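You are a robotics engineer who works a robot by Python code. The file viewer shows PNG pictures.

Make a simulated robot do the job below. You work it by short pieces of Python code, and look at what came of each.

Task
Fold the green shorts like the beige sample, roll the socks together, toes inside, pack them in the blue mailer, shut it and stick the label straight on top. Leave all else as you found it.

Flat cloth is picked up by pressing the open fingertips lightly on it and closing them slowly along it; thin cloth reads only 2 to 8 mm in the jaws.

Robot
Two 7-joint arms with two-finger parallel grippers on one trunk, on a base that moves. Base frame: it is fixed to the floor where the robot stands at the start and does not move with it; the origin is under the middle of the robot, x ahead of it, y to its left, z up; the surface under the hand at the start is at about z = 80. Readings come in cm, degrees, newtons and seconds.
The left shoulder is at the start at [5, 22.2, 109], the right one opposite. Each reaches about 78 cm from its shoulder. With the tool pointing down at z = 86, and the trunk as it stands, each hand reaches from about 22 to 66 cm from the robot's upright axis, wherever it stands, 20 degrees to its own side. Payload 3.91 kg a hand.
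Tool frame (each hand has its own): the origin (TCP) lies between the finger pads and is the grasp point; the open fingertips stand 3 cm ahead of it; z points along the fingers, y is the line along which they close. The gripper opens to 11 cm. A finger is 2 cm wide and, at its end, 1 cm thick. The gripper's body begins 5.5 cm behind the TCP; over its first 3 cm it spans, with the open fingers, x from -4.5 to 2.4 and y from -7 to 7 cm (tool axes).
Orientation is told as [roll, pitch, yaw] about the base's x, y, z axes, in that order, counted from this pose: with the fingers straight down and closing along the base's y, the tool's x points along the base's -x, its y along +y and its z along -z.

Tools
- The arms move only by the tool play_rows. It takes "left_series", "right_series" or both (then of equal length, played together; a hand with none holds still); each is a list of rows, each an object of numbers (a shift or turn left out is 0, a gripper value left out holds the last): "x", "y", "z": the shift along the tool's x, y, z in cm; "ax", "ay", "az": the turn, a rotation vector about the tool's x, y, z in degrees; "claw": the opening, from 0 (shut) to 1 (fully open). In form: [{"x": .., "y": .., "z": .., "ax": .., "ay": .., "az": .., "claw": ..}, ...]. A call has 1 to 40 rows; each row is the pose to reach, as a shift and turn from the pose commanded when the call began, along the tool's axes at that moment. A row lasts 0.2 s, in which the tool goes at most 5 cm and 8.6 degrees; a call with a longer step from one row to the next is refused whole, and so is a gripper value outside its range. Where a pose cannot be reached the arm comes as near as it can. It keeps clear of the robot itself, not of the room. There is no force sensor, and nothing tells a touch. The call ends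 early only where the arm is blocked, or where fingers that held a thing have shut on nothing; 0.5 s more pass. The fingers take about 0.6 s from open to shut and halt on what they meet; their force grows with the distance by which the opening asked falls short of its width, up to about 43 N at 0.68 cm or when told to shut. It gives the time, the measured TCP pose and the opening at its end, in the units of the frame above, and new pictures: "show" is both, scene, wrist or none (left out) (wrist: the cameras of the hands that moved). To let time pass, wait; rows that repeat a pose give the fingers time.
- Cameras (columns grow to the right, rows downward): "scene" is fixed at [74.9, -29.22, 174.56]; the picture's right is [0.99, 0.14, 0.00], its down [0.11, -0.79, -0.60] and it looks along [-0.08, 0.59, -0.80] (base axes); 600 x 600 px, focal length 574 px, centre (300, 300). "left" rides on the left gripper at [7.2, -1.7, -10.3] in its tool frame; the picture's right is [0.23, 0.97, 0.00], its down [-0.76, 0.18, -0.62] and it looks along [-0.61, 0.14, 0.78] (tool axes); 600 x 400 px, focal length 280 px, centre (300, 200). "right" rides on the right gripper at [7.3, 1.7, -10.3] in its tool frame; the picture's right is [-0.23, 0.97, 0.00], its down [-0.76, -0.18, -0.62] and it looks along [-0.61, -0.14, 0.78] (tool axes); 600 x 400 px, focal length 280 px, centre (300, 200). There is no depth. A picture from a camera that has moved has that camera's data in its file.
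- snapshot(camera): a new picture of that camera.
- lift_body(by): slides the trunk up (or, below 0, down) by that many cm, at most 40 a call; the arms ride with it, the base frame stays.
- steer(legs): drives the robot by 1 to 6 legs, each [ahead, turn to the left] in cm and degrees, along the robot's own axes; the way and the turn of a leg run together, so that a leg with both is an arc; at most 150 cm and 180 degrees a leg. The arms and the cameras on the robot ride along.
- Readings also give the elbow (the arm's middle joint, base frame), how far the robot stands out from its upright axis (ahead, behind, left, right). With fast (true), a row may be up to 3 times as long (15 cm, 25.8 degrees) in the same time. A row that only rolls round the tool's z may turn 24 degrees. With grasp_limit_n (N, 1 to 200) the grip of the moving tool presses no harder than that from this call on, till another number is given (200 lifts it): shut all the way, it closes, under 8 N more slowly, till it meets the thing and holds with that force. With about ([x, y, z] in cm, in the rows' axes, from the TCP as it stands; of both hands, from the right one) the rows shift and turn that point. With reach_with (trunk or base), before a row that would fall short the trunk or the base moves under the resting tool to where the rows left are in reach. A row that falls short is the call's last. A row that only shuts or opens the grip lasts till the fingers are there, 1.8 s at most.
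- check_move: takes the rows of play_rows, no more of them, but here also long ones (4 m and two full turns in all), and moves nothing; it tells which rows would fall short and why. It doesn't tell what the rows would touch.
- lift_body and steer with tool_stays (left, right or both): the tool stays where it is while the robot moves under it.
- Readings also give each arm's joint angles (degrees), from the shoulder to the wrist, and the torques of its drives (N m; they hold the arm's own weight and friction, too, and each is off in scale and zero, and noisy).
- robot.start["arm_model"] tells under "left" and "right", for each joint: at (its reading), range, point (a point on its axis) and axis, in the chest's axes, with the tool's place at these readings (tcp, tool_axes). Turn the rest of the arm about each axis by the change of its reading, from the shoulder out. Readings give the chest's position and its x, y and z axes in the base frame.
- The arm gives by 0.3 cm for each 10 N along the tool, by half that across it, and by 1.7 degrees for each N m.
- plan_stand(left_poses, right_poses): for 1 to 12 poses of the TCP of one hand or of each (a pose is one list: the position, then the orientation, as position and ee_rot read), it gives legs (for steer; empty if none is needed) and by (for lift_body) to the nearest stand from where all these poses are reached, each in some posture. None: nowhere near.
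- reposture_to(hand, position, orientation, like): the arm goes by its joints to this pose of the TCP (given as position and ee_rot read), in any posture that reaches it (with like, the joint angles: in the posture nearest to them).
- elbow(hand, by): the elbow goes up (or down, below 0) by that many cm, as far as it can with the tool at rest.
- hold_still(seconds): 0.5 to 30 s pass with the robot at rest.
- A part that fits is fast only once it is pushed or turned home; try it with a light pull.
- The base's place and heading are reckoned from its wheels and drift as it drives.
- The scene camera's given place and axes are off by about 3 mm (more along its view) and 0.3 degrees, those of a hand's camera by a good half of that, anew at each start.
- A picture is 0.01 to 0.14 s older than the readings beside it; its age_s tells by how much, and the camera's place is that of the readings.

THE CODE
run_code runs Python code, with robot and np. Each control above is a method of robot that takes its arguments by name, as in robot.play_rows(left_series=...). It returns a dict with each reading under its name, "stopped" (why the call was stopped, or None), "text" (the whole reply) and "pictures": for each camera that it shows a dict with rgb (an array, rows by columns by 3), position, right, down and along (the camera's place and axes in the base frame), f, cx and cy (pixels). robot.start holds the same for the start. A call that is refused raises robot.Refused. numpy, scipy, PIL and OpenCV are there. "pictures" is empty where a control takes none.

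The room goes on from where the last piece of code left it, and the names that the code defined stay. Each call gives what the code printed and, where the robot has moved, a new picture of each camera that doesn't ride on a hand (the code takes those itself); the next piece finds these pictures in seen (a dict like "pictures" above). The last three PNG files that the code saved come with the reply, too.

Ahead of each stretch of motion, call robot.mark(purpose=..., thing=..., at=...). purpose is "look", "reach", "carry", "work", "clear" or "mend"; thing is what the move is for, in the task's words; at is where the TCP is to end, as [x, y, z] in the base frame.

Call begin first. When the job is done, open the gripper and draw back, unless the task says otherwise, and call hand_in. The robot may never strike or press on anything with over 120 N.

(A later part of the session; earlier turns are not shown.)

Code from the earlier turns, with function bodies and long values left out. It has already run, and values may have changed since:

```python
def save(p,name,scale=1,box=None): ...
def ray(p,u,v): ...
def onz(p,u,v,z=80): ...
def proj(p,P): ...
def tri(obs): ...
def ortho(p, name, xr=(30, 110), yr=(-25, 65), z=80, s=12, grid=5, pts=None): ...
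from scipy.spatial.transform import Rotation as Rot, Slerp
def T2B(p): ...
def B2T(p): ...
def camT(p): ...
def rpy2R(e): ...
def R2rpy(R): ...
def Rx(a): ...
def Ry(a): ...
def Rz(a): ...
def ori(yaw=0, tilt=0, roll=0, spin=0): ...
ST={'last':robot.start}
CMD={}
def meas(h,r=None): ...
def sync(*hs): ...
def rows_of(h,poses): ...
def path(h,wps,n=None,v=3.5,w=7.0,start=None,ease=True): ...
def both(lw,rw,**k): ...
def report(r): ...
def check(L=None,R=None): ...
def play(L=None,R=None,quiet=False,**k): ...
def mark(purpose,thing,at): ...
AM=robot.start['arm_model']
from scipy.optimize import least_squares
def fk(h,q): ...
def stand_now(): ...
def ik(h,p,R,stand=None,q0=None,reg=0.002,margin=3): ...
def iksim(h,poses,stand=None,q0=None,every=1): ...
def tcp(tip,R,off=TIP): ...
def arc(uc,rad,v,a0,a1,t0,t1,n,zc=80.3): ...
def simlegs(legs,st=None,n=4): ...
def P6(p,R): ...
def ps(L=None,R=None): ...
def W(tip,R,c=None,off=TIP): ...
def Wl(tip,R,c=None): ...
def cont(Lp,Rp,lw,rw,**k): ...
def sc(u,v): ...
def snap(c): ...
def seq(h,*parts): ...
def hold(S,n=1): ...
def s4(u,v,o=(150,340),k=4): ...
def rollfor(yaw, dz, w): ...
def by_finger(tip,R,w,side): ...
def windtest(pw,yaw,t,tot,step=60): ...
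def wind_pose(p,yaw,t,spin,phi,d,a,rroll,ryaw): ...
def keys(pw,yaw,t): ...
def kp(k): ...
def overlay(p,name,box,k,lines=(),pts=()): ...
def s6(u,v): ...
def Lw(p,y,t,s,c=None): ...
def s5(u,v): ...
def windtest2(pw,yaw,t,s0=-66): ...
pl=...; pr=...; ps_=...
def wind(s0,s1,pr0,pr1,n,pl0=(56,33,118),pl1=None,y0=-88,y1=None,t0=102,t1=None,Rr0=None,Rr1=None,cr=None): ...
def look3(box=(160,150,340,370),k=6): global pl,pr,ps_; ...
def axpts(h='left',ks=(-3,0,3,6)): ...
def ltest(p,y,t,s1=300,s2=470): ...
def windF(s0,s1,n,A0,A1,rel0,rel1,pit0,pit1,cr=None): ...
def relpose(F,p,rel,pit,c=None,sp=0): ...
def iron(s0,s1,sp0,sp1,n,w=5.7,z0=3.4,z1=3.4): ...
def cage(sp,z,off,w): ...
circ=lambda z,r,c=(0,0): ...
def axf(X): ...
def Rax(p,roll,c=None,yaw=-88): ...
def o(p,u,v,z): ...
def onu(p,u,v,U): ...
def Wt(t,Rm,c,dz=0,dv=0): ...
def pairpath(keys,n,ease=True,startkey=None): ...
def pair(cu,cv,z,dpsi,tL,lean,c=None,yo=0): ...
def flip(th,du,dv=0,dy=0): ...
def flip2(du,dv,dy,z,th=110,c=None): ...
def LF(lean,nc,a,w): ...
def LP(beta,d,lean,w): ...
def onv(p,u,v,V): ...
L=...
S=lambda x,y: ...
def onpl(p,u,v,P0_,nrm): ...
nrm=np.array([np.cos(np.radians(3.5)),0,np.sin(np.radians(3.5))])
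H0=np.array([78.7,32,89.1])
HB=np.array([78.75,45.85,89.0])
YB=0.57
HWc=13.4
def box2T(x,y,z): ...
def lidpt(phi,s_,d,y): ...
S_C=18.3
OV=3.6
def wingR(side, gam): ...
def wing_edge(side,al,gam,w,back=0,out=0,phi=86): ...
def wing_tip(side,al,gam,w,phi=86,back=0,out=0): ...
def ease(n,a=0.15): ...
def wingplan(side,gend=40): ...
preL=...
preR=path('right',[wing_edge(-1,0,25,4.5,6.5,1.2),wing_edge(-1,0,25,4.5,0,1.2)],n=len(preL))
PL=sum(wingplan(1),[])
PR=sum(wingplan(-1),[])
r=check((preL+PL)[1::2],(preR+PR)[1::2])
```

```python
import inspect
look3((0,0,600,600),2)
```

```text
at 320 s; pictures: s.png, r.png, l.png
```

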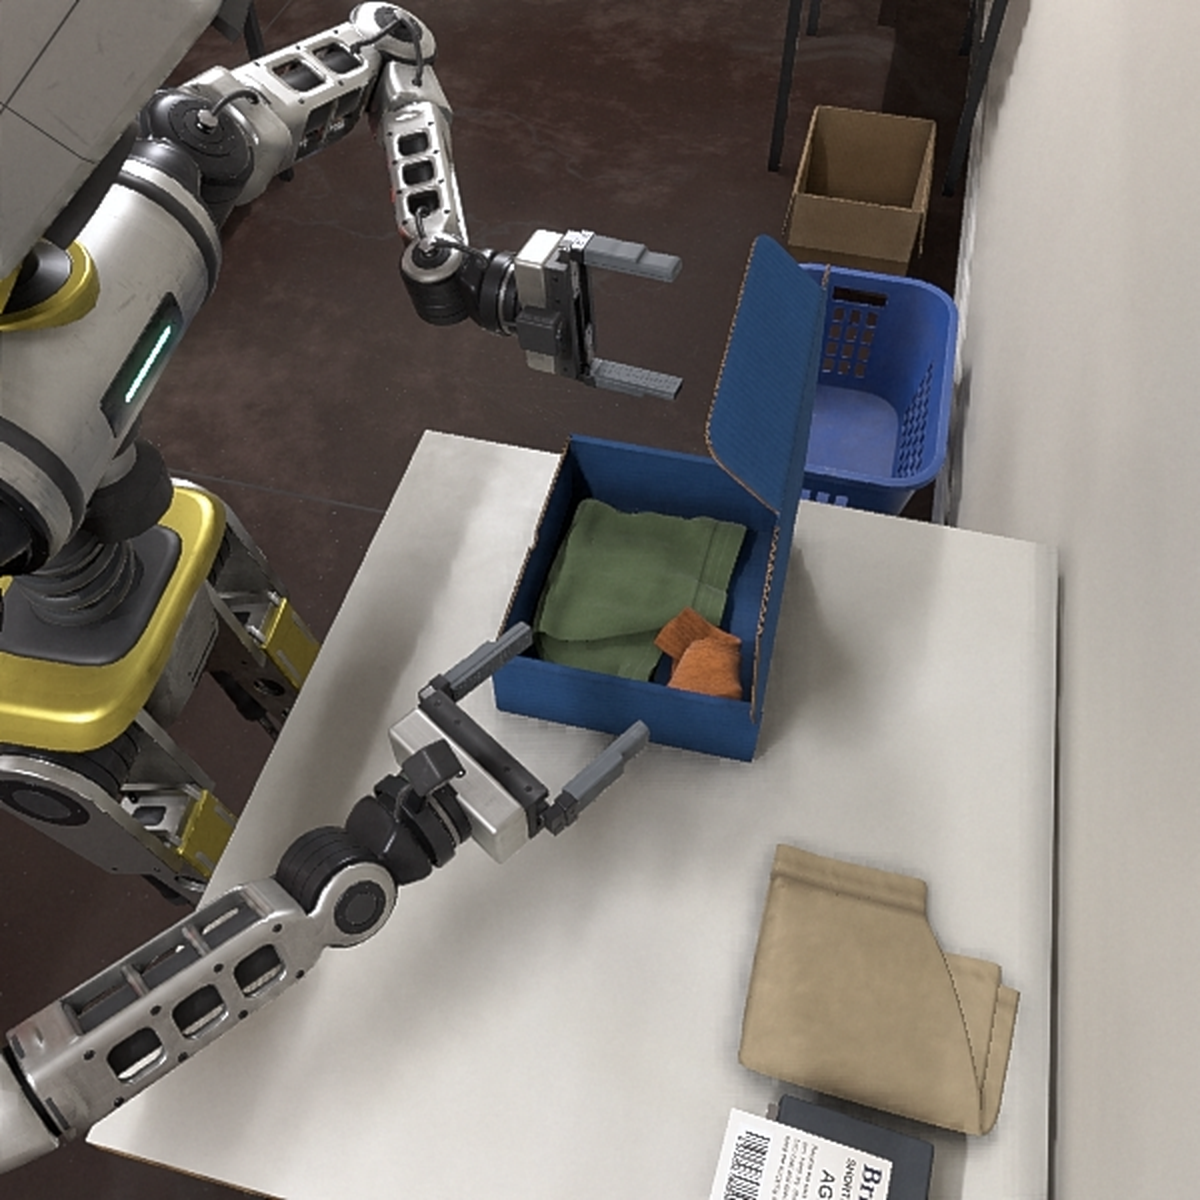

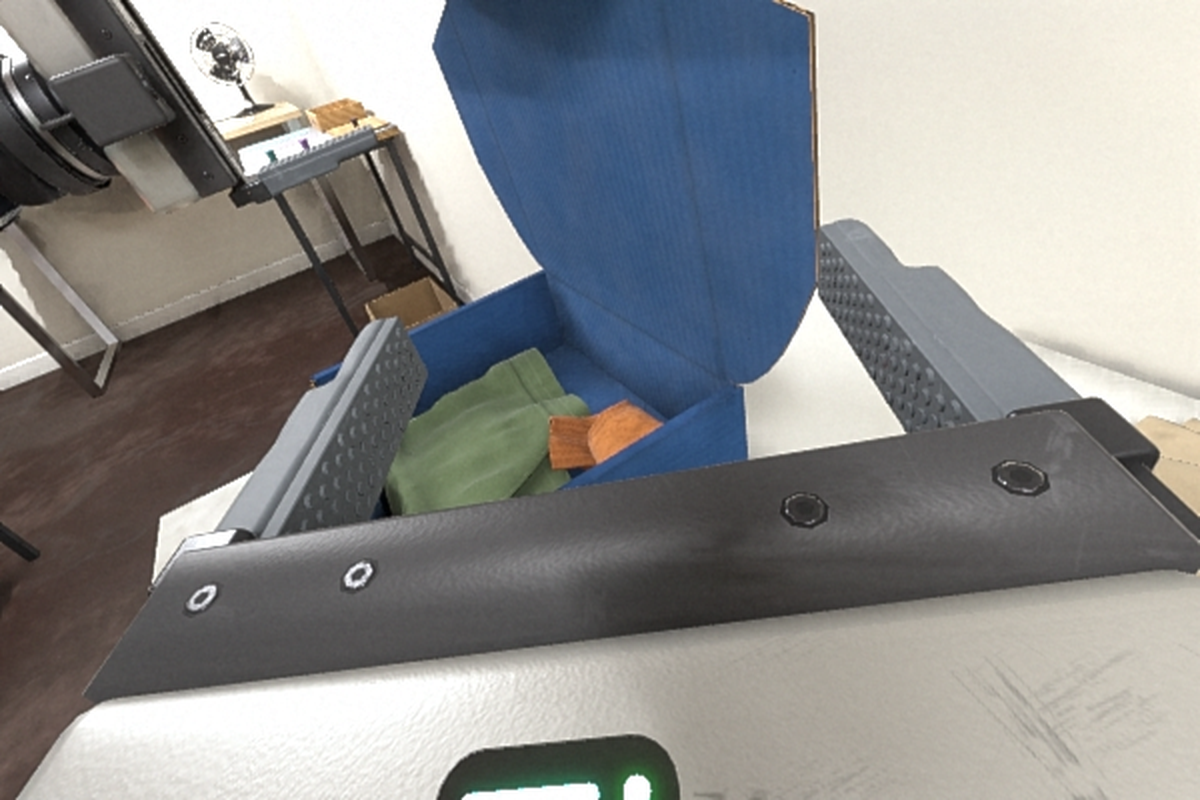

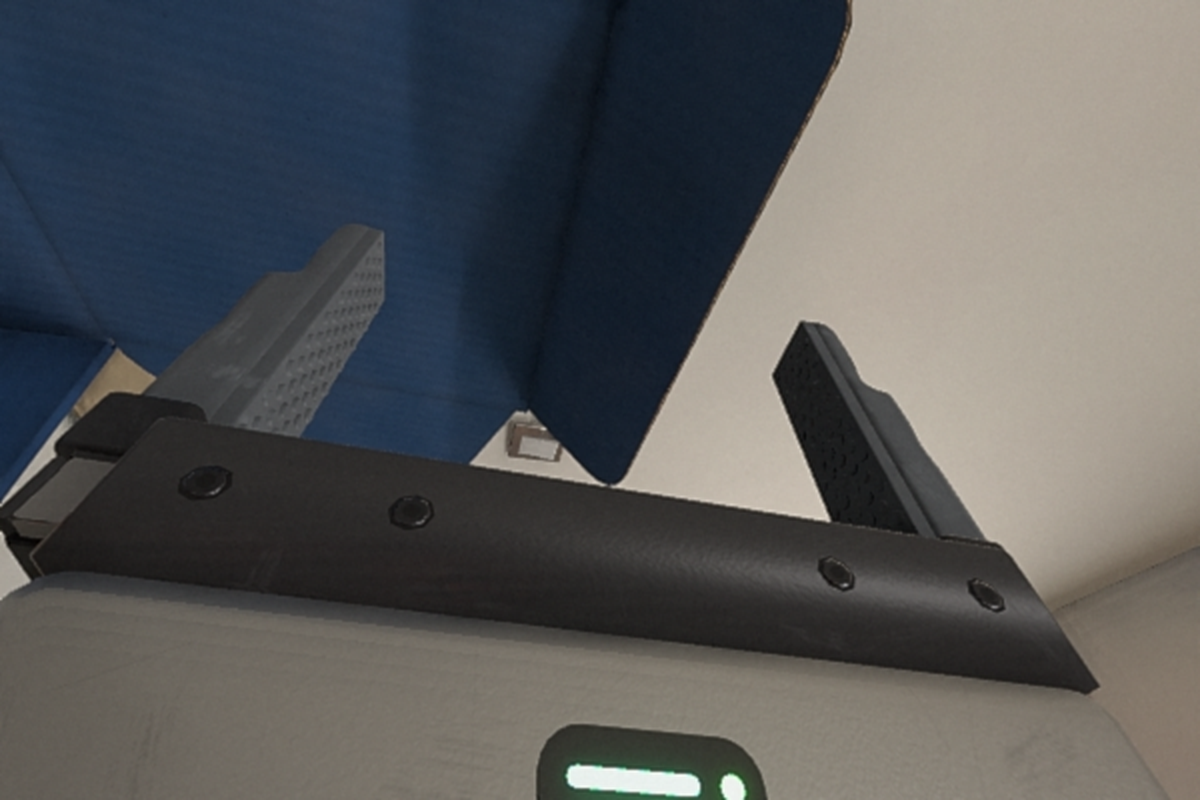

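```python
print(stand_now())
print(AM['right']['range'],AM['left']['range'])
for h,pre,P in (('right',preR,PR),('left',preL,PL)):
    q=iksim(h,pre,every=4); q=iksim(h,P,q0=q,every=4)
print(ST['last']['text'])
```

```text
(np.float64(22.092892958181455), np.float64(28.01279316202395), np.float64(4.303861916361146), np.float64(121.22999999999999))
[[-66.0, 170.0], [-23.0, 147.0], [-147.0, 147.0], [2.0, 144.0], [-164.0, 164.0], [-115.0, 115.0], [-172.0, 172.0]] [[-66.0, 170.0], [-23.0, 147.0], [-147.0, 147.0], [2.0, 144.0], [-164.0, 164.0], [-115.0, 115.0], [-172.0, 172.0]]
right 0 [ 64.7  18.5 105.1] [  21   66  -48  125 -150   -7   27] 0.0 0.0 elb [ 37. -20. 109.] wr [ 55.   2. 105.]
right 4 [ 68.6  18.6 106.1] [  43   66  -66  116 -155  -12   39] 0.0 0.0 elb [ 41. -19. 112.] wr [ 59.   2. 106.]
right 8 [ 72.8  19.1 107.1] [  60   61  -79  106 -161  -19   51] 0.0 0.0 elb [ 45. -18. 114.] wr [ 64.   2. 107.]
right 12 [ 75.5  20.5 107.3] [  67   56  -86   98 -161  -22   54] 0.0 0.0 elb [ 47. -16. 114.] wr [ 68.   3. 107.]
right 16 [ 77.   24.7 107.3] [  67   49  -85   94 -161  -18   53] 0.0 0.0 elb [ 50. -13. 113.] wr [ 69.   7. 107.]
right 18 [ 77.2  25.4 107.3] [  67   47  -85   94 -161  -17   53] 0.0 0.0 elb [ 50. -13. 113.] wr [ 69.   8. 107.]
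right 0 [ 76.9  25.4 107.2] [  64   48  -81   96 -160  -14   51] 0.0 0.0 elb [ 50. -13. 112.] wr [ 68.   8. 107.]
right 4 [ 74.3  26.2 107. ] [  22   29  -35  114 -161   24   18] 0.0 0.0 elb [41. -6. 97.] wr [ 60.  14. 107.]
right 7 [ 72.7  27.4 106.9] [   0  -20  -10  119 -161   37  -35] 0.29 2.0 elb [30. 17. 93.] wr [ 56.  19. 106.]
right 8 [ 72.5  27.6 106.9] [  -1  -20  -10  119 -161   34  -36] 0.53 3.5 elb [30. 17. 93.] wr [ 55.  19. 106.]
right 9 [ 72.   28.2 106.9] [  -2  -20  -11  119 -161   34  -36] 0.62 4.1 elb [29. 17. 93.] wr [ 55.  19. 106.]
right 10 [ 71.5  28.9 106.8] [  -3  -20  -12  119 -161   33  -36] 0.71 4.7 elb [29. 17. 93.] wr [ 55.  20. 105.]
right 11 [ 71.1  29.6 106.8] [  -4  -20  -14  119 -161   32  -37] 0.8 5.3 elb [28. 17. 93.] wr [ 54.  20. 105.]
right 12 [ 70.6  30.3 106.8] [  -4  -20  -15  119 -161   30  -37] 0.89 5.9 elb [28. 17. 93.] wr [ 54.  21. 105.]
right 13 [ 70.2  31.  106.8] [  -5  -20  -16  118 -161   29  -37] 0.99 6.5 elb [27. 17. 93.] wr [ 54.  21. 105.]
right 14 [ 69.9  31.8 106.7] [  -6  -20  -17  118 -161   28  -37] 1.09 7.1 elb [27. 17. 93.] wr [ 53.  22. 105.]
right 15 [ 69.6  32.1 107. ] [  -5  -20  -17  119 -161   31  -37] 0.86 5.6 elb [27. 17. 93.] wr [ 53.  22. 105.]
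right 16 [ 69.3  32.4 107. ] [  -4  -20  -18  119 -161   34  -36] 0.6 3.9 elb [28. 17. 93.] wr [ 53.  22. 106.]
right 17 [ 69.1  32.8 107. ] [  -4  -20  -18  120 -161   37  -36] 0.35 2.3 elb [28. 17. 93.] wr [ 53.  22. 106.]
right 20 [ 68.7  33.7 107. ] [   0  -16  -18  120 -155   42  -35] 0.0 0.0 elb [30. 15. 93.] wr [ 54.  21. 107.]
right 24 [ 65.   33.5 105.4] [  -7  -12  -21  124 -152   40  -37] 0.0 0.0 elb [26. 13. 92.] wr [ 51.  21. 105.]
right 28 [ 60.5  33.2 101.9] [ -15   -4  -25  127 -145   32  -41] 0.0 0.0 elb [22.  8. 92.] wr [ 47.  20. 102.]
right 32 [57.3 33.  97.2] [ -18    8  -30  123 -135   19  -45] 0.0 0.0 elb [21.  2. 93.] wr [45. 19. 97.]
right 36 [56.  32.8 93.4] [ -15   19  -38  118 -128    7  -47] 0.0 0.0 elb [24. -2. 93.] wr [44. 18. 93.]
left 0 [ 63.5  51.4 112.4] [ 55  76 -82 141 -40 -53  15] 0.7 1.2 elb [ 31.  79. 116.] wr [ 46.  55. 110.]
left 4 [ 64.   58.7 111.2] [ 55  92 -83 129 -80 -29  43] 0.0 0.0 elb [ 24.  80. 121.] wr [ 47.  66. 110.]
left 8 [ 65.7  65.7 109.5] [  52   91  -77  104 -148  -38   89] 0.0 0.0 elb [ 25.  80. 121.] wr [ 51.  78. 109.]
left 12 [ 70.7  71.  107.7] [  77   71 -102   63 -161  -72   79] 0.0 0.0 elb [ 35.  79. 118.] wr [ 60.  87. 107.]
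left 16 [ 75.9  68.5 107.3] [  79   52 -108   38 -161  -85   69] 0.0 0.0 elb [ 43.  74. 117.] wr [ 68.  86. 107.]
left 18 [ 76.8  66.2 107.3] [  80   52 -108   43 -161  -81   68] 0.0 0.0 elb [ 43.  74. 117.] wr [ 69.  83. 107.]
left 0 [ 76.5  66.2 107.2] [  81   55 -108   48 -161  -77   67] 0.0 0.0 elb [ 42.  75. 118.] wr [ 68.  83. 107.]
left 4 [ 73.9  65.4 107. ] [  79   74 -103   85 -148  -39   50] 0.0 0.0 elb [ 33.  79. 119.] wr [ 59.  78. 107.]
left 8 [ 72.2  64.  106.9] [ 67  80 -93 106 -94 -23  -6] 0.0 0.0 elb [ 30.  80. 118.] wr [ 54.  71. 107.]
left 12 [ 70.3  61.3 106.8] [ 66  81 -93 113 -82 -25 -21] 0.0 0.0 elb [ 29.  80. 118.] wr [ 53.  68. 107.]
left 16 [ 69.1  59.1 107. ] [ 67  82 -94 115 -94 -23 -10] 0.0 0.0 elb [ 29.  80. 119.] wr [ 52.  68. 107.]
left 20 [ 68.4  57.8 107. ] [  74   81 -101  109 -130  -27   26] 0.0 0.0 elb [ 30.  80. 119.] wr [ 54.  70. 107.]
left 24 [ 64.8  57.9 105.4] [  72   85 -103  113 -133  -31   25] 0.0 0.0 elb [ 27.  80. 119.] wr [ 51.  71. 105.]
left 28 [ 60.3  58.1 101.9] [  67   88 -108  113 -137  -40   21] 0.0 0.0 elb [ 26.  80. 119.] wr [ 47.  71. 102.]
left 32 [57.1 58.3 97.2] [  61   85 -112  108 -138  -49   16] 0.0 0.0 elb [ 26.  80. 119.] wr [44. 72. 97.]
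left 36 [55.7 58.5 93.4] [  57   81 -115  102 -138  -55   13] 0.0 0.0 elb [ 28.  80. 117.] wr [43. 73. 93.]
clock: 319.7
left_position: [68.45, 44.07, 112.53]
left_ee_rot: [94.2, 0.1, -106.1]
left_grip_width: 10.98
left_joint angles: [53.1, 75.1, -79.7, 143.5, -36.3, -55.9, 11.9]
left_joint torques: [5.89, 4.86, 5.14, 2.19, -0.77, -0.18, 0.1]
left_elbow: [39.3, 75.6, 115.8]
right_position: [66.02, 11.66, 105.08]
right_ee_rot: [85.6, 89.6, -42.1]
right_grip_width: 10.86
right_joint angles: [21.2, 66.8, -48.3, 124.9, -149.7, -7.5, 26.9]
right_joint torques: [7.91, 4.3, 5.15, 0.68, -0.01, -0.74, 0.02]
right_elbow: [34.4, -23.7, 109.5]
left joints allow a turn about the tool's z of: [190.0, -280.0]
trunk travel left (down, up): [-45.4, 2.8]
robot x, y, heading: [24.97, 25.67, -1.8]
stands out: [48.0, 29.0, 56.0, 56.0]
chest position: [24.9, 25.55, 121.23]
chest axes: [[0.9996, -0.0296, 0.0], [0.0296, 0.9996, 0.0], [0.0, 0.0, 1.0]]
at 320 s; pictures: none, as the robot has not moved
```

```python
def ikz(h,p,R,zel,q0,stand=None,margin=3):
    st=stand or stand_now();Rc=Rz(st[2]);c=np.array([st[0],st[1],st[3]])
    pc=Rc.T@(np.array(p)-c);Rr=Rc.T@R
    lo,hi=np.array(AM[h]['range']).T;lo=lo+margin;hi=hi-margin
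    def f(q):
        a,B,pts=fk(h,q);return np.r_[a-pc,20*Rot.from_matrix(B.T@Rr).as_rotvec(),0.0005*(q-q0),0.05*(pts[3][2]+c[2]-zel)]
    s=least_squares(f,np.clip(q0,lo+.01,hi-.01),bounds=(lo,hi),max_nfev=120)
    e=f(s.x);pts=(Rc@fk(h,s.x)[2].T).T+c
    return s.x,round(float(np.linalg.norm(e[:3])),2),round(float(np.degrees(np.linalg.norm(e[3:6])/20)),1),pts
for zel in (112,118,122):
    q=np.array(ST['last']['right_joint angles'],float);print('zel',zel)
    for i,ps in enumerate(preR+PR):
        q,e1,e2,pts=ikz('right',ps[0],ps[1],zel,q)
        if i%4==0 or e1>0.2: print(i,np.round(q).astype(int),e1,e2,np.round(pts[3]))
```

```text
zel 112
0 [  35   70  -64  125 -120  -12    0] 0.0 0.0 [ 38. -20. 112.]
4 [  45   66  -68  116 -151  -13   36] 0.0 0.0 [ 41. -19. 112.]
8 [  60   61  -79  106 -161  -19   51] 0.0 0.0 [ 45. -18. 113.]
12 [  67   56  -85   98 -161  -22   54] 0.0 0.0 [ 47. -16. 114.]
16 [  67   49  -85   94 -161  -18   53] 0.0 0.0 [ 50. -13. 113.]
20 [  63   49  -81  102 -118   -8    8] 0.0 0.0 [ 49. -13. 112.]
24 [ 66  45 -91 117 -33 -43 -78] 0.0 0.0 [ 51. -12. 112.]
28 [ 69  35 -98 120 -28 -70 -81] 0.0 0.0 [ 54.  -7. 112.]
32 [  71   29 -101  119  -27  -76  -81] 0.0 0.0 [ 55.  -5. 112.]
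36 [  70   31 -100  120  -29  -66  -81] 0.0 0.0 [ 55.  -6. 112.]
40 [ 70  34 -99 120 -32 -53 -79] 0.0 0.0 [ 54.  -7. 112.]
44 [  70   35 -108  125  -39  -59  -75] 0.0 0.0 [ 54.  -7. 112.]
48 [  72   32 -121  126  -48  -66  -68] 0.0 0.0 [ 54.  -6. 112.]
52 [  74   24 -135  121  -55  -75  -58] 0.0 0.0 [ 56.  -3. 112.]
zel 118
0 [  77   70 -112  125  -99  -26  -15] 0.0 0.0 [ 42. -20. 118.]
4 [  79   67 -108  116 -113  -23    5] 0.0 0.0 [ 44. -19. 118.]
8 [  80   61 -105  106 -132  -24   28] 0.0 0.0 [ 46. -18. 118.]
12 [  82   55 -105   98 -137  -27   36] 0.0 0.0 [ 49. -16. 118.]
16 [  83   48 -107   94 -128  -25   29] 0.0 0.0 [ 52. -13. 118.]
20 [  83   48 -108  102  -93  -21   -6] 0.0 0.0 [ 51. -13. 118.]
24 [  84   42 -112  117  -36  -51  -62] 0.0 0.0 [ 53. -11. 118.]
28 [  85   31 -115  120  -24  -76  -68] 0.0 0.0 [ 56.  -6. 118.]
32 [  85   25 -116  119  -22  -82  -68] 0.0 0.0 [ 57.  -3. 118.]
36 [  85   27 -116  120  -26  -72  -68] 0.0 0.0 [ 57.  -4. 118.]
40 [  85   30 -115  120  -32  -60  -65] 0.0 0.0 [ 56.  -5. 118.]
44 [  85   28 -124  125  -37  -68  -62] 0.0 0.0 [ 56.  -4. 118.]
48 [  86   21 -137  126  -44  -79  -55] 0.0 0.0 [ 58.  -1. 118.]
52 [  81   16 -144  121  -51  -84  -51] 0.01 0.0 [ 57.   1. 115.]
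zel 122
0 [  99   64 -138  125  -92  -36  -16] 0.0 0.0 [ 45. -19. 122.]
4 [  98   62 -132  116 -102  -33   -1] 0.0 0.0 [ 46. -18. 122.]
8 [  96   57 -126  106 -115  -32   17] 0.0 0.0 [ 48. -16. 122.]
12 [  96   51 -125   98 -119  -34   24] 0.0 0.0 [ 50. -14. 122.]
16 [  95   44 -124   94 -111  -33   19] 0.0 0.0 [ 53. -11. 122.]
20 [  95   44 -124  102  -86  -31   -6] 0.0 0.0 [ 53. -11. 122.]
24 [  94   38 -125  117  -36  -56  -52] 0.0 0.0 [ 54.  -9. 122.]
28 [  94   27 -125  120  -21  -79  -59] 0.0 0.0 [ 57.  -4. 122.]
32 [  94   20 -125  119  -18  -85  -59] 0.0 0.0 [ 58.  -0. 122.]
36 [  94   22 -125  120  -23  -76  -59] 0.0 0.0 [ 58.  -1. 122.]
40 [  94   26 -125  120  -31  -65  -56] 0.0 0.0 [ 57.  -3. 122.]
44 [  94   22 -133  125  -35  -74  -53] 0.0 0.0 [ 58.  -1. 122.]
48 [  93   13 -144  126  -40  -85  -47] 0.0 0.0 [ 58.   3. 121.]
52 [  81   16 -144  121  -51  -84  -51] 0.02 0.0 [ 57.   1. 115.]
at 320 s; pictures: none, as the robot has not moved
```

```python
for side,pre in ((-1,preR),(1,preL)):
    E=lidpt(86,S_C,0,side*(HWc+8)); C_=lidpt(86,S_C,0,side*HWc); print('edge',np.round(E,1),'crease',np.round(C_,1))
    c=1
    for i,(p,R,cl) in enumerate(pre):
        c=cl if cl is not None else c
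        t1=p+R@[0,c*5.5,3];t2=p+R@[0,-c*5.5,3]
        print(i,np.round(t1,1),np.round(t2,1),round(c*11,1))
overlay_src=inspect.getsource(overlay);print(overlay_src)
```

```text
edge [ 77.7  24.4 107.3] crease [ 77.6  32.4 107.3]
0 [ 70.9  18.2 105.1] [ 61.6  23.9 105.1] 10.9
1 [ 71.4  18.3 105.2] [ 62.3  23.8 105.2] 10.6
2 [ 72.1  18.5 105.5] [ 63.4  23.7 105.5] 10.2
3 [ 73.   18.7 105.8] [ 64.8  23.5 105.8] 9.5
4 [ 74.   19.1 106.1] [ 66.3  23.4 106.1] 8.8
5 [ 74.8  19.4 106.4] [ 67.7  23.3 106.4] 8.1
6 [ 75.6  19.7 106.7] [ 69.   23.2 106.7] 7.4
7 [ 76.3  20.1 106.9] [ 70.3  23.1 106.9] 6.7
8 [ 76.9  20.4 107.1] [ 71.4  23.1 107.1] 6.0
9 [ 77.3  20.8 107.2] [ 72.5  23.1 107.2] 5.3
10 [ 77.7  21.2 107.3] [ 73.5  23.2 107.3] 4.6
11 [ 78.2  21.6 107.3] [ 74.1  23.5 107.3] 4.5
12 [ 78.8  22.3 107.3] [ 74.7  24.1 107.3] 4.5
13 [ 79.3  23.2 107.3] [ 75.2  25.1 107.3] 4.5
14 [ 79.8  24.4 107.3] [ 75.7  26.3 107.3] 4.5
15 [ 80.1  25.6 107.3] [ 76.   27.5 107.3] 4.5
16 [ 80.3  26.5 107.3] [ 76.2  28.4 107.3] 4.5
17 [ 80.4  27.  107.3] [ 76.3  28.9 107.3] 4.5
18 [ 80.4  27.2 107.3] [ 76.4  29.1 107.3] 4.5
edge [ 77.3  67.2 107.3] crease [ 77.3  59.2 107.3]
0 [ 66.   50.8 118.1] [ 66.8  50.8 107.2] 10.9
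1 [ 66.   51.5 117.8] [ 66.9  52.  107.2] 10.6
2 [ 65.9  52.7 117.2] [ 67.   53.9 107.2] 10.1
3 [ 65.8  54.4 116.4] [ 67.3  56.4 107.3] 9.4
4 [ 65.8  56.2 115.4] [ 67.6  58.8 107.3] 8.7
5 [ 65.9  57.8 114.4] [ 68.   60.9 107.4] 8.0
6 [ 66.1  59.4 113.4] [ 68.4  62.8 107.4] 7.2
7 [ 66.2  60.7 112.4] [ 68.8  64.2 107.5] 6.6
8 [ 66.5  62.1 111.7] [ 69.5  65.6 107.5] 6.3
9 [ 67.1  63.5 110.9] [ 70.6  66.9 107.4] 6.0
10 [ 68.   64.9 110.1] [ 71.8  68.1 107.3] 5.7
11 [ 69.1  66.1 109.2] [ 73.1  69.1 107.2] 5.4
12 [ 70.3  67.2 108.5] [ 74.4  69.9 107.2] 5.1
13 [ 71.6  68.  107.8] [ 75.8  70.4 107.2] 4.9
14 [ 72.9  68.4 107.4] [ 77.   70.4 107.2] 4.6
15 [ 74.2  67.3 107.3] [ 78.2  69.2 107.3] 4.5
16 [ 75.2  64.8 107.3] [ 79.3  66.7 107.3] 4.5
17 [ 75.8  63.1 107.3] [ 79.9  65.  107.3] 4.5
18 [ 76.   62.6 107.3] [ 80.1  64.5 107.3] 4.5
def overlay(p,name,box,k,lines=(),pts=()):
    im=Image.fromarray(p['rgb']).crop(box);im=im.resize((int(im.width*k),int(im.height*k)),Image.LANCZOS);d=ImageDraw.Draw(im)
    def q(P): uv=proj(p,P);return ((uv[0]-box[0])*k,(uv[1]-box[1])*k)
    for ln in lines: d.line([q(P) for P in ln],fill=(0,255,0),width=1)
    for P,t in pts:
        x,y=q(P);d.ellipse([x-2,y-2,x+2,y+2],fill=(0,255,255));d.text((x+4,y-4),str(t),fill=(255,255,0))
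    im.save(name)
at 320 s; pictures: none, as the robot has not moved
```

```python
mark('reach','side wings of the mailer lid',preR[-1][0])
r=play(preL,preR)
print(r['left_joint angles'],r['right_joint angles'],B2T(r['left_elbow']),B2T(r['right_elbow']))
look3((240,90,480,400),3.5)
```

```text
left T [ 76.74  66.19 107.27] err [-0.01 -0.05  0.  ] rot err 0.2 z [ 0.43 -0.9   0.  ] w 4.6 q [84.9, 51.0, -119.3, 43.0, -152.7, -81.9, 65.1] elb [ 44.  74. 118.]
right T [ 77.08  25.52 107.34] err [-0.07  0.1   0.07] rot err 0.6 z [ 0.41  0.91 -0.  ] w 4.64 q [74.7, 47.4, -94.9, 93.8, -143.2, -20.0, 39.1] elb [ 51. -13. 115.]
base T [22.1 28.1] hd 4.2 chest z 121.22 out [62.0, 29.0, 56.0, 49.0] stopped None t 323.9
[84.9, 51.0, -119.3, 43.0, -152.7, -81.9, 65.1] [74.7, 47.4, -94.9, 93.8, -143.2, -20.0, 39.1] [ 43.60760489  73.96341525 118.5       ] [ 51.01089397 -12.73768803 115.3       ]
at 324 s; pictures: scene, s.png, r.png, l.png
```

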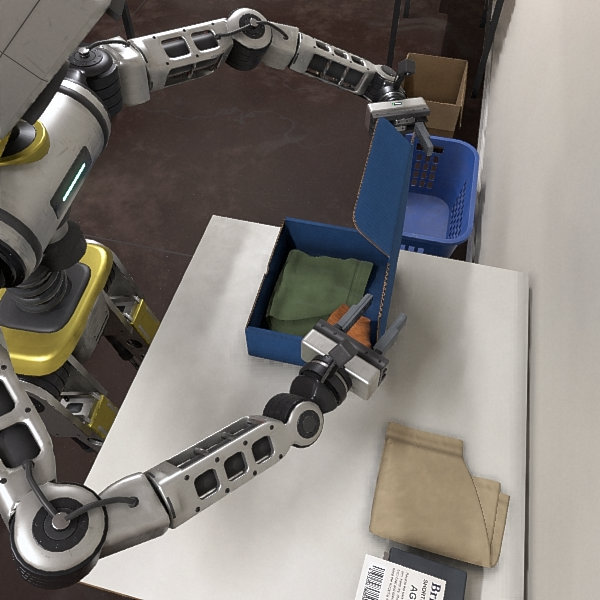

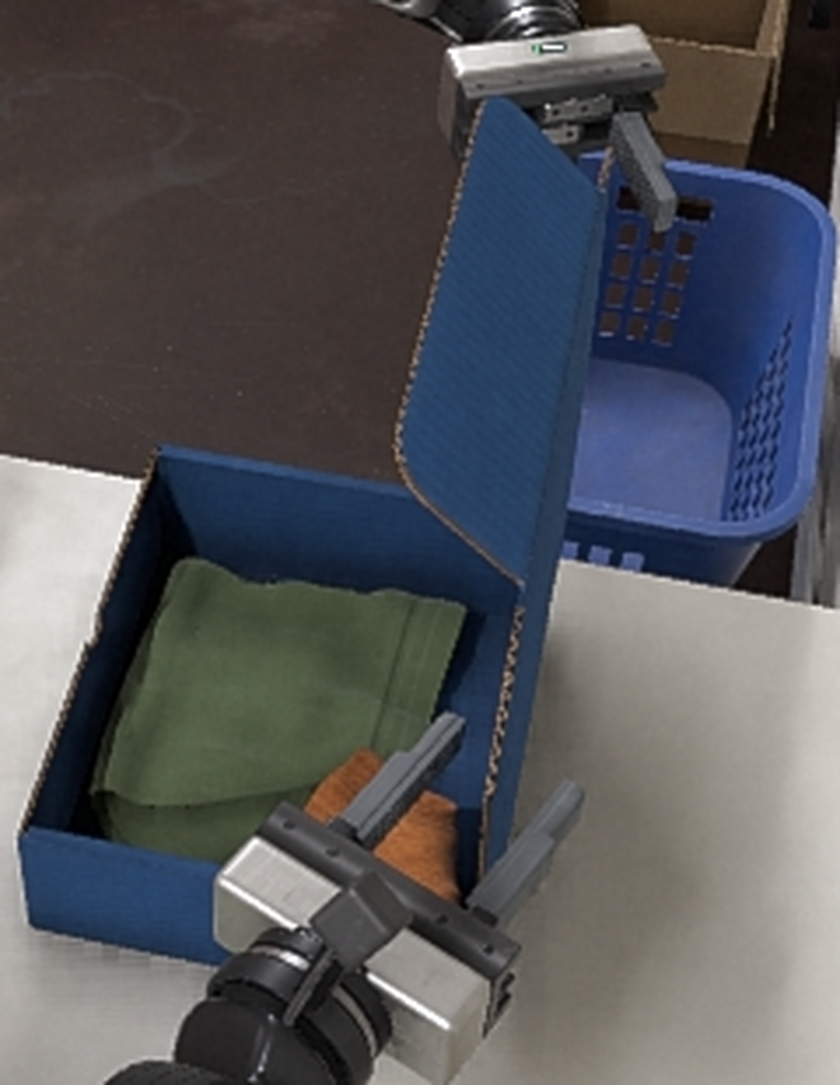

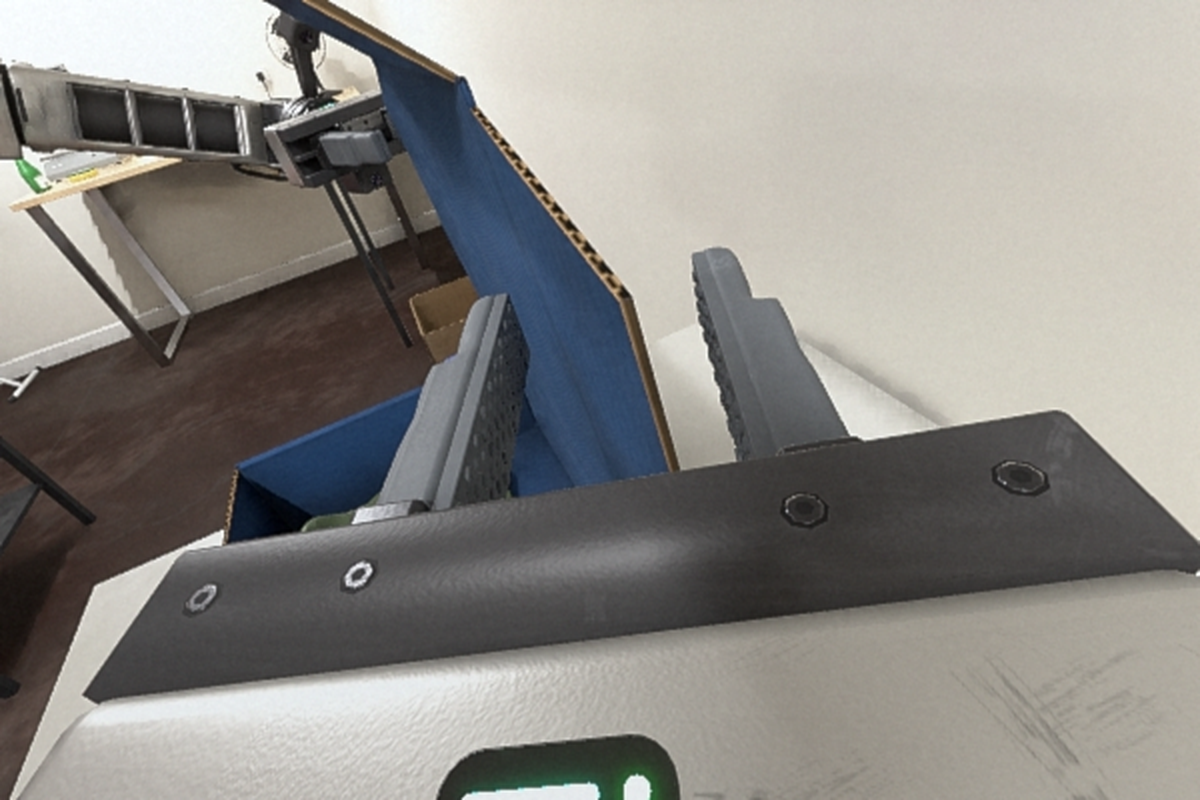

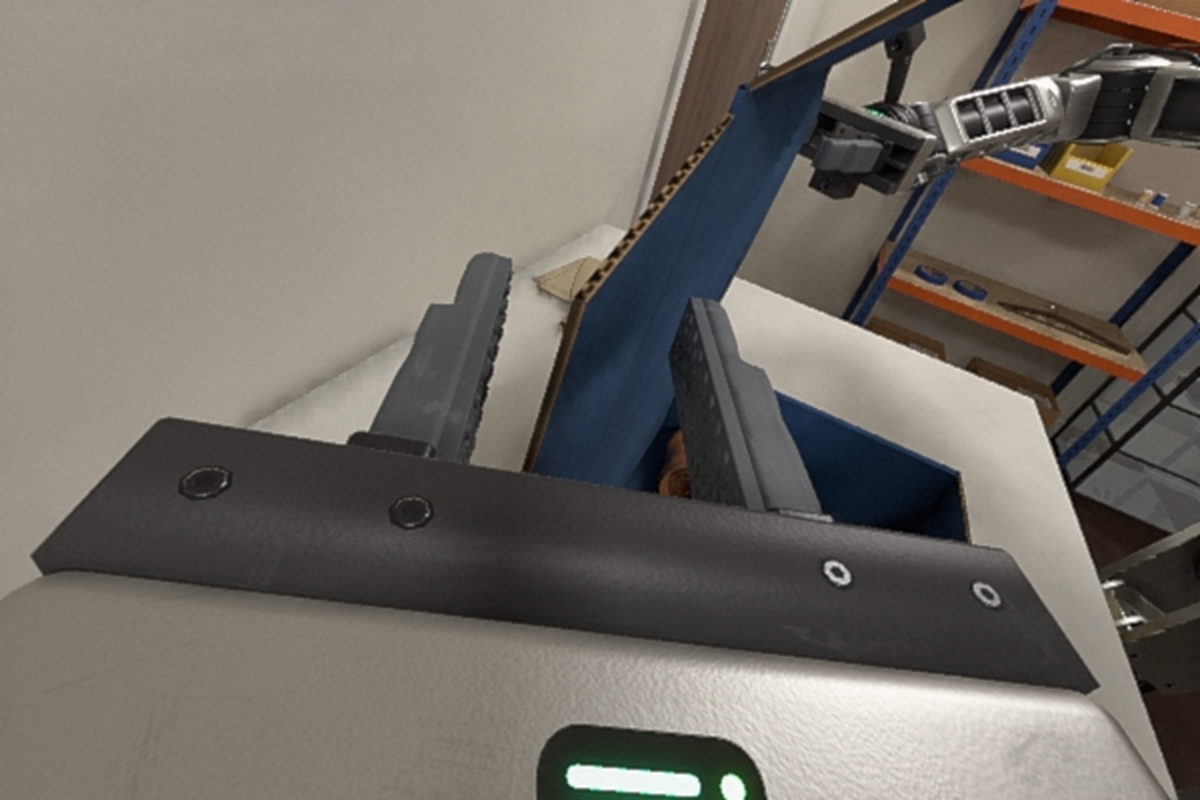

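```python
def wingline(side,al,phi=86):
    a=np.radians(al)
    f=lambda s,d: lidpt(phi,s,d*np.sin(a),side*(HWc+d*np.cos(a)))
    return [f(1,0),f(10.3,8),f(20.5,8),f(23.0,0),f(1,0)]
def flapline(be,phi=86):
    b=np.radians(be)
    f=lambda l,y: lidpt(phi,23.7+l*np.cos(b),l*np.sin(b),y)
    return [f(0,-12.9),f(7.85,-12.2),f(7.85,12.2),f(0,12.9),f(0,-12.9)]
def rimline(): return [box2T(0.1,-14.3,0.2),box2T(-24.55,-14.3,0.2),box2T(-24.55,14.3,0.2),box2T(0.1,14.3,0.2),box2T(0.1,-14.3,0.2)]
def ov(al,phi=86,be=43,sbox=(220,90,460,400)):
    ls=[wingline(-1,al,phi),wingline(1,al,phi),flapline(be,phi),rimline()]
    overlay(pr,'r.png',(0,0,600,300),2,ls);overlay(pl,'l.png',(0,0,600,300),2,ls);overlay(ps_,'s.png',sbox,3.5,ls)
ov(0)
```

```text
at 324 s; pictures: r.png, l.png, s.png
```

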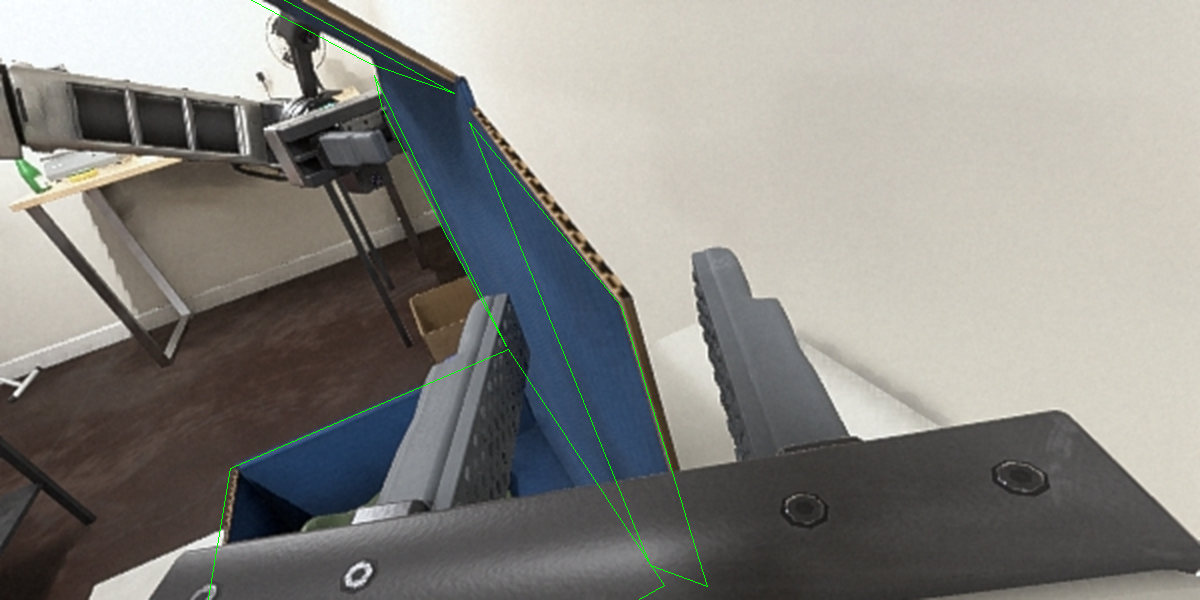

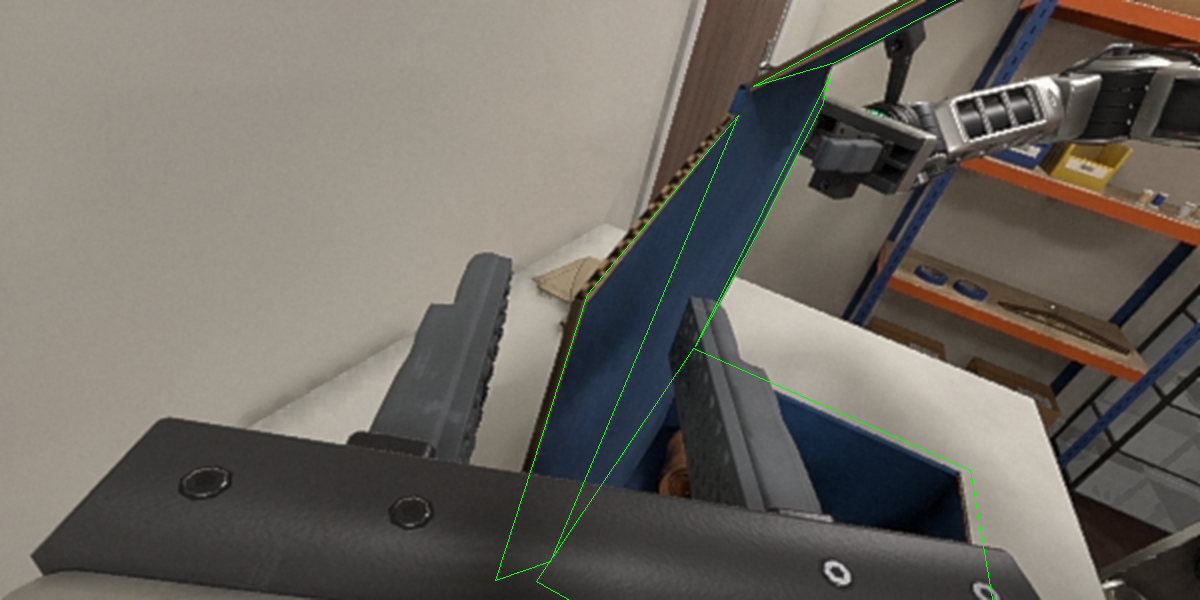

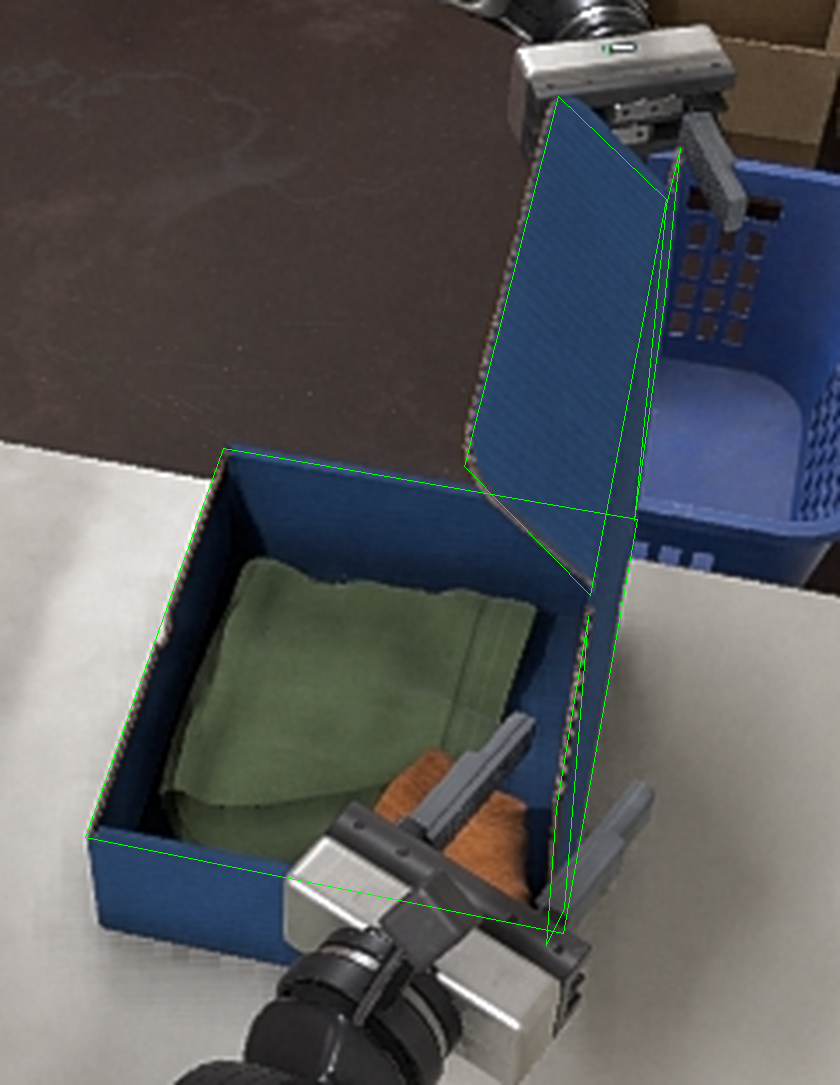

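```python
AL,BL,CL,DL=wingplan(1);AR,BR,CR,DR=wingplan(-1)
clL=[wing_edge(1,0,25,w) for w in (3.6,2.7,2.05,2.05)];clR=[wing_edge(-1,0,25,w) for w in (3.6,2.7,2.05,2.05)]
print(np.round(CMD['right'][0],2),np.round(clR[0][0],2),np.round(clR[-1][0],2))
r=check(clL+AL,clR+AR)
if 'every row' in r['text']:
    mark('work','side wings of the mailer lid',AR[-1][0])
    r=play(clL+AL,clR+AR)
    look3();ov(43)
```

```text
[ 77.16  25.42 107.27] [ 76.48  25.73 107.27] [ 77.18  25.41 107.27]
every row is in reach
left T [ 72.03  64.03 106.95] err [-0.12  0.05  0.07] rot err 0.2 z [ 0.93 -0.36 -0.  ] w 1.89 q [74.7, 80.4, -100.8, 106.6, -93.1, -24.0, -6.8] elb [ 30.  80. 119.]
right T [ 72.25  27.55 107.04] err [-0.27 -0.04  0.16] rot err 0.7 z [0.92 0.39 0.  ] w 2.1 q [76.2, 35.7, -105.3, 119.9, -27.2, -70.5, -75.6] elb [ 54.  -8. 115.]
base T [22.1 28.1] hd 4.2 chest z 121.17 out [56.0, 29.0, 57.0, 44.0] stopped None t 327.6
Traceback (most recent call last):
  File "code145", line 8, in <module>
    look3();ov(43)
    ~~~~~^^
  File "code70", line 15, in look3
    ps_=snap('scene'); pr=snap('right'); pl=snap('left')
  File "code26", line 5, in snap
    if c=='scene': p['position']=p['position']+DR
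                                 ~~~~~~~~~~~~~^~~
ValueError: setting an array element with a sequence. The requested array has an inhomogeneous shape after 2 dimensions. The detected shape was (16, 3) + inhomogeneous part.
at 328 s; pictures: scene
```

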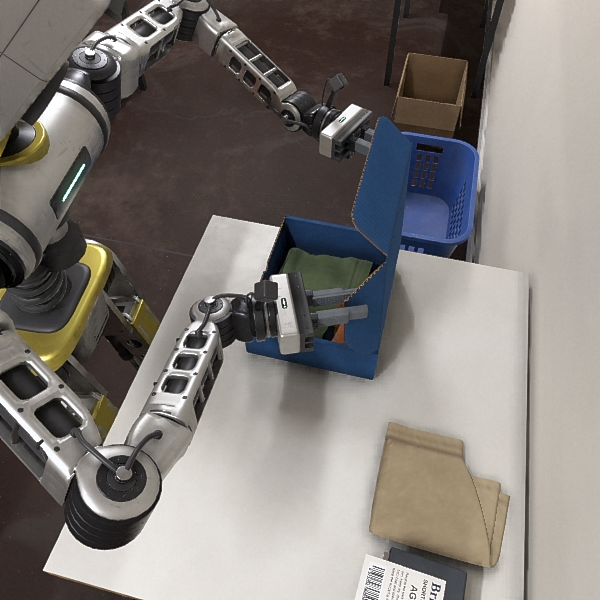

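```python
wD_R=DR;wD_L=DL
raw=robot.snapshot(camera='scene')['pictures']['scene']
print(raw['position'],ps_['position'])
```

```text
[ 74.9  -29.22 174.56] [ 77.84401166 -22.03074788 174.56      ]
at 328 s; pictures: none, as the robot has not moved
```

```python
DR=ps_['position']-camT(raw)['position'];print(DR)
look3();ov(43)
```

```text
[ 0.3 -0.8  0. ]
at 328 s; pictures: r.png, l.png, s.png
```

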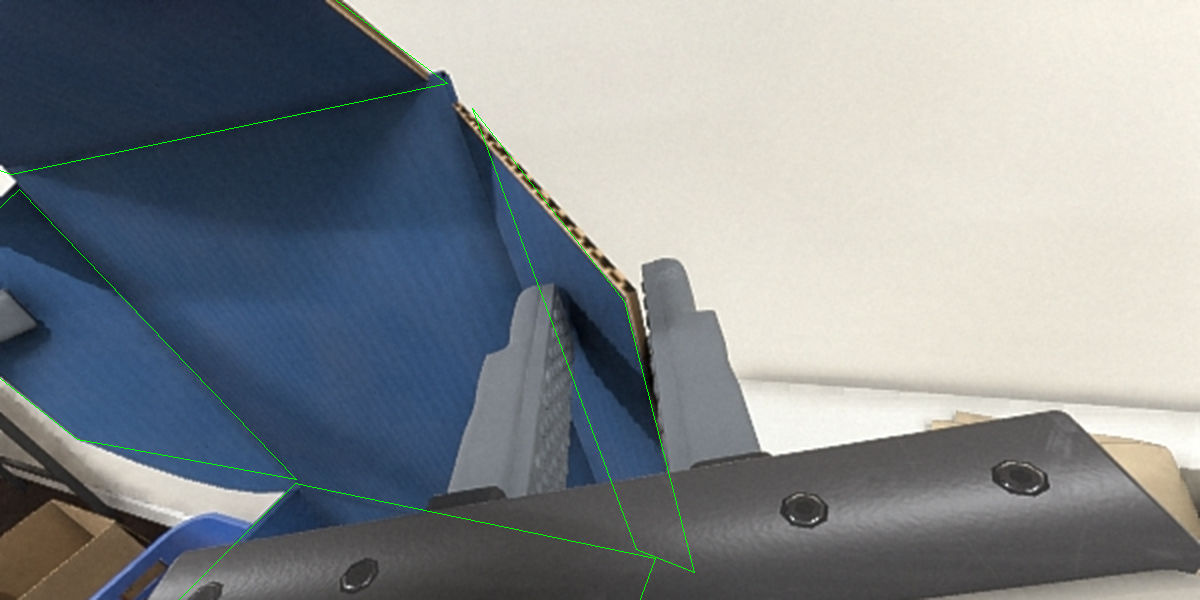

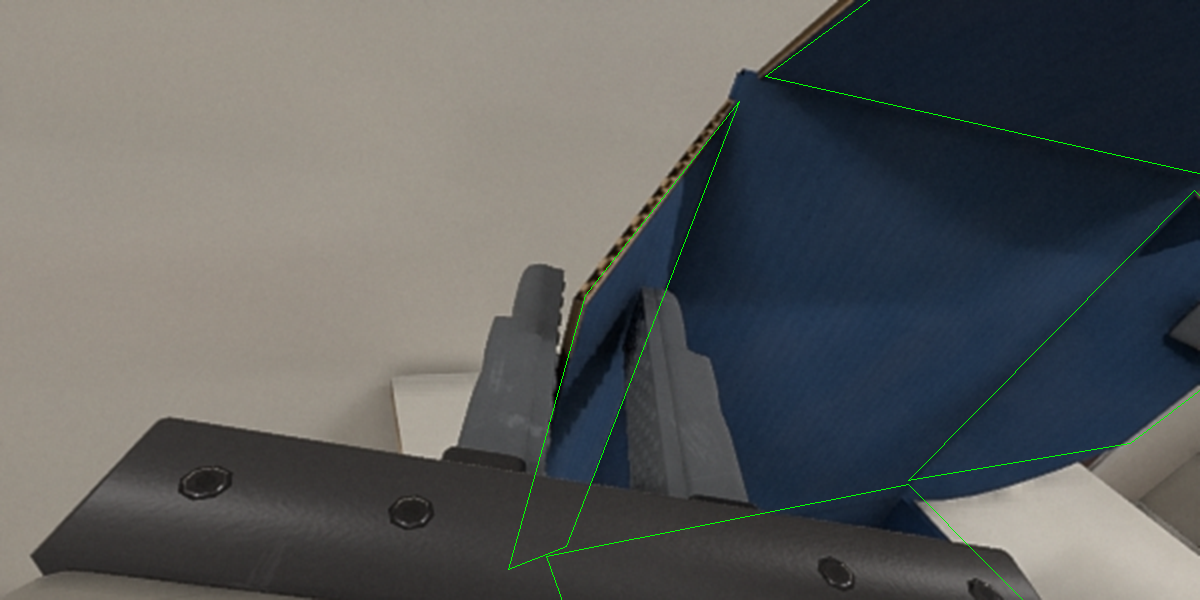

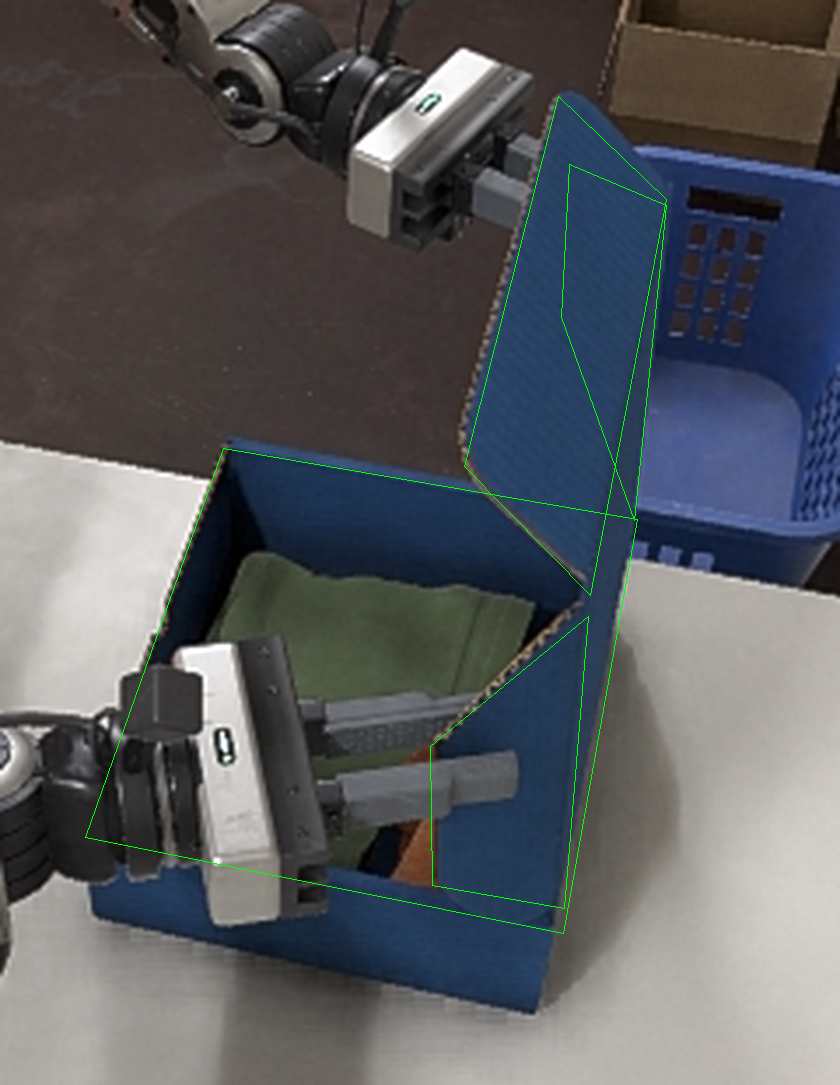

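```python
r=check(BL+CL,BR+CR)
if 'every row' in r['text']:
    mark('work','side wings of the mailer lid',CR[-1][0])
    r=play(BL+CL,BR+CR)
    look3();ov(100)
```

```text
every row is in reach
left T [ 68.34  57.94 106.9 ] err [-0.1   0.15 -0.05] rot err 0.6 z [ 0.78 -0.63 -0.01] w 7.12 q [77.6, 81.1, -104.6, 109.7, -128.8, -26.7, 24.8] elb [ 29.  80. 119.]
right T [ 68.42  33.64 106.89] err [-0.26 -0.07 -0.06] rot err 0.4 z [ 0.76  0.65 -0.  ] w 7.1 q [77.7, 33.0, -107.4, 120.2, -31.7, -56.5, -72.3] elb [ 55.  -6. 115.]
base T [22.1 28.1] hd 4.2 chest z 121.2 out [54.0, 29.0, 58.0, 43.0] stopped None t 330.4
at 330 s; pictures: scene, r.png, l.png, s.png
```

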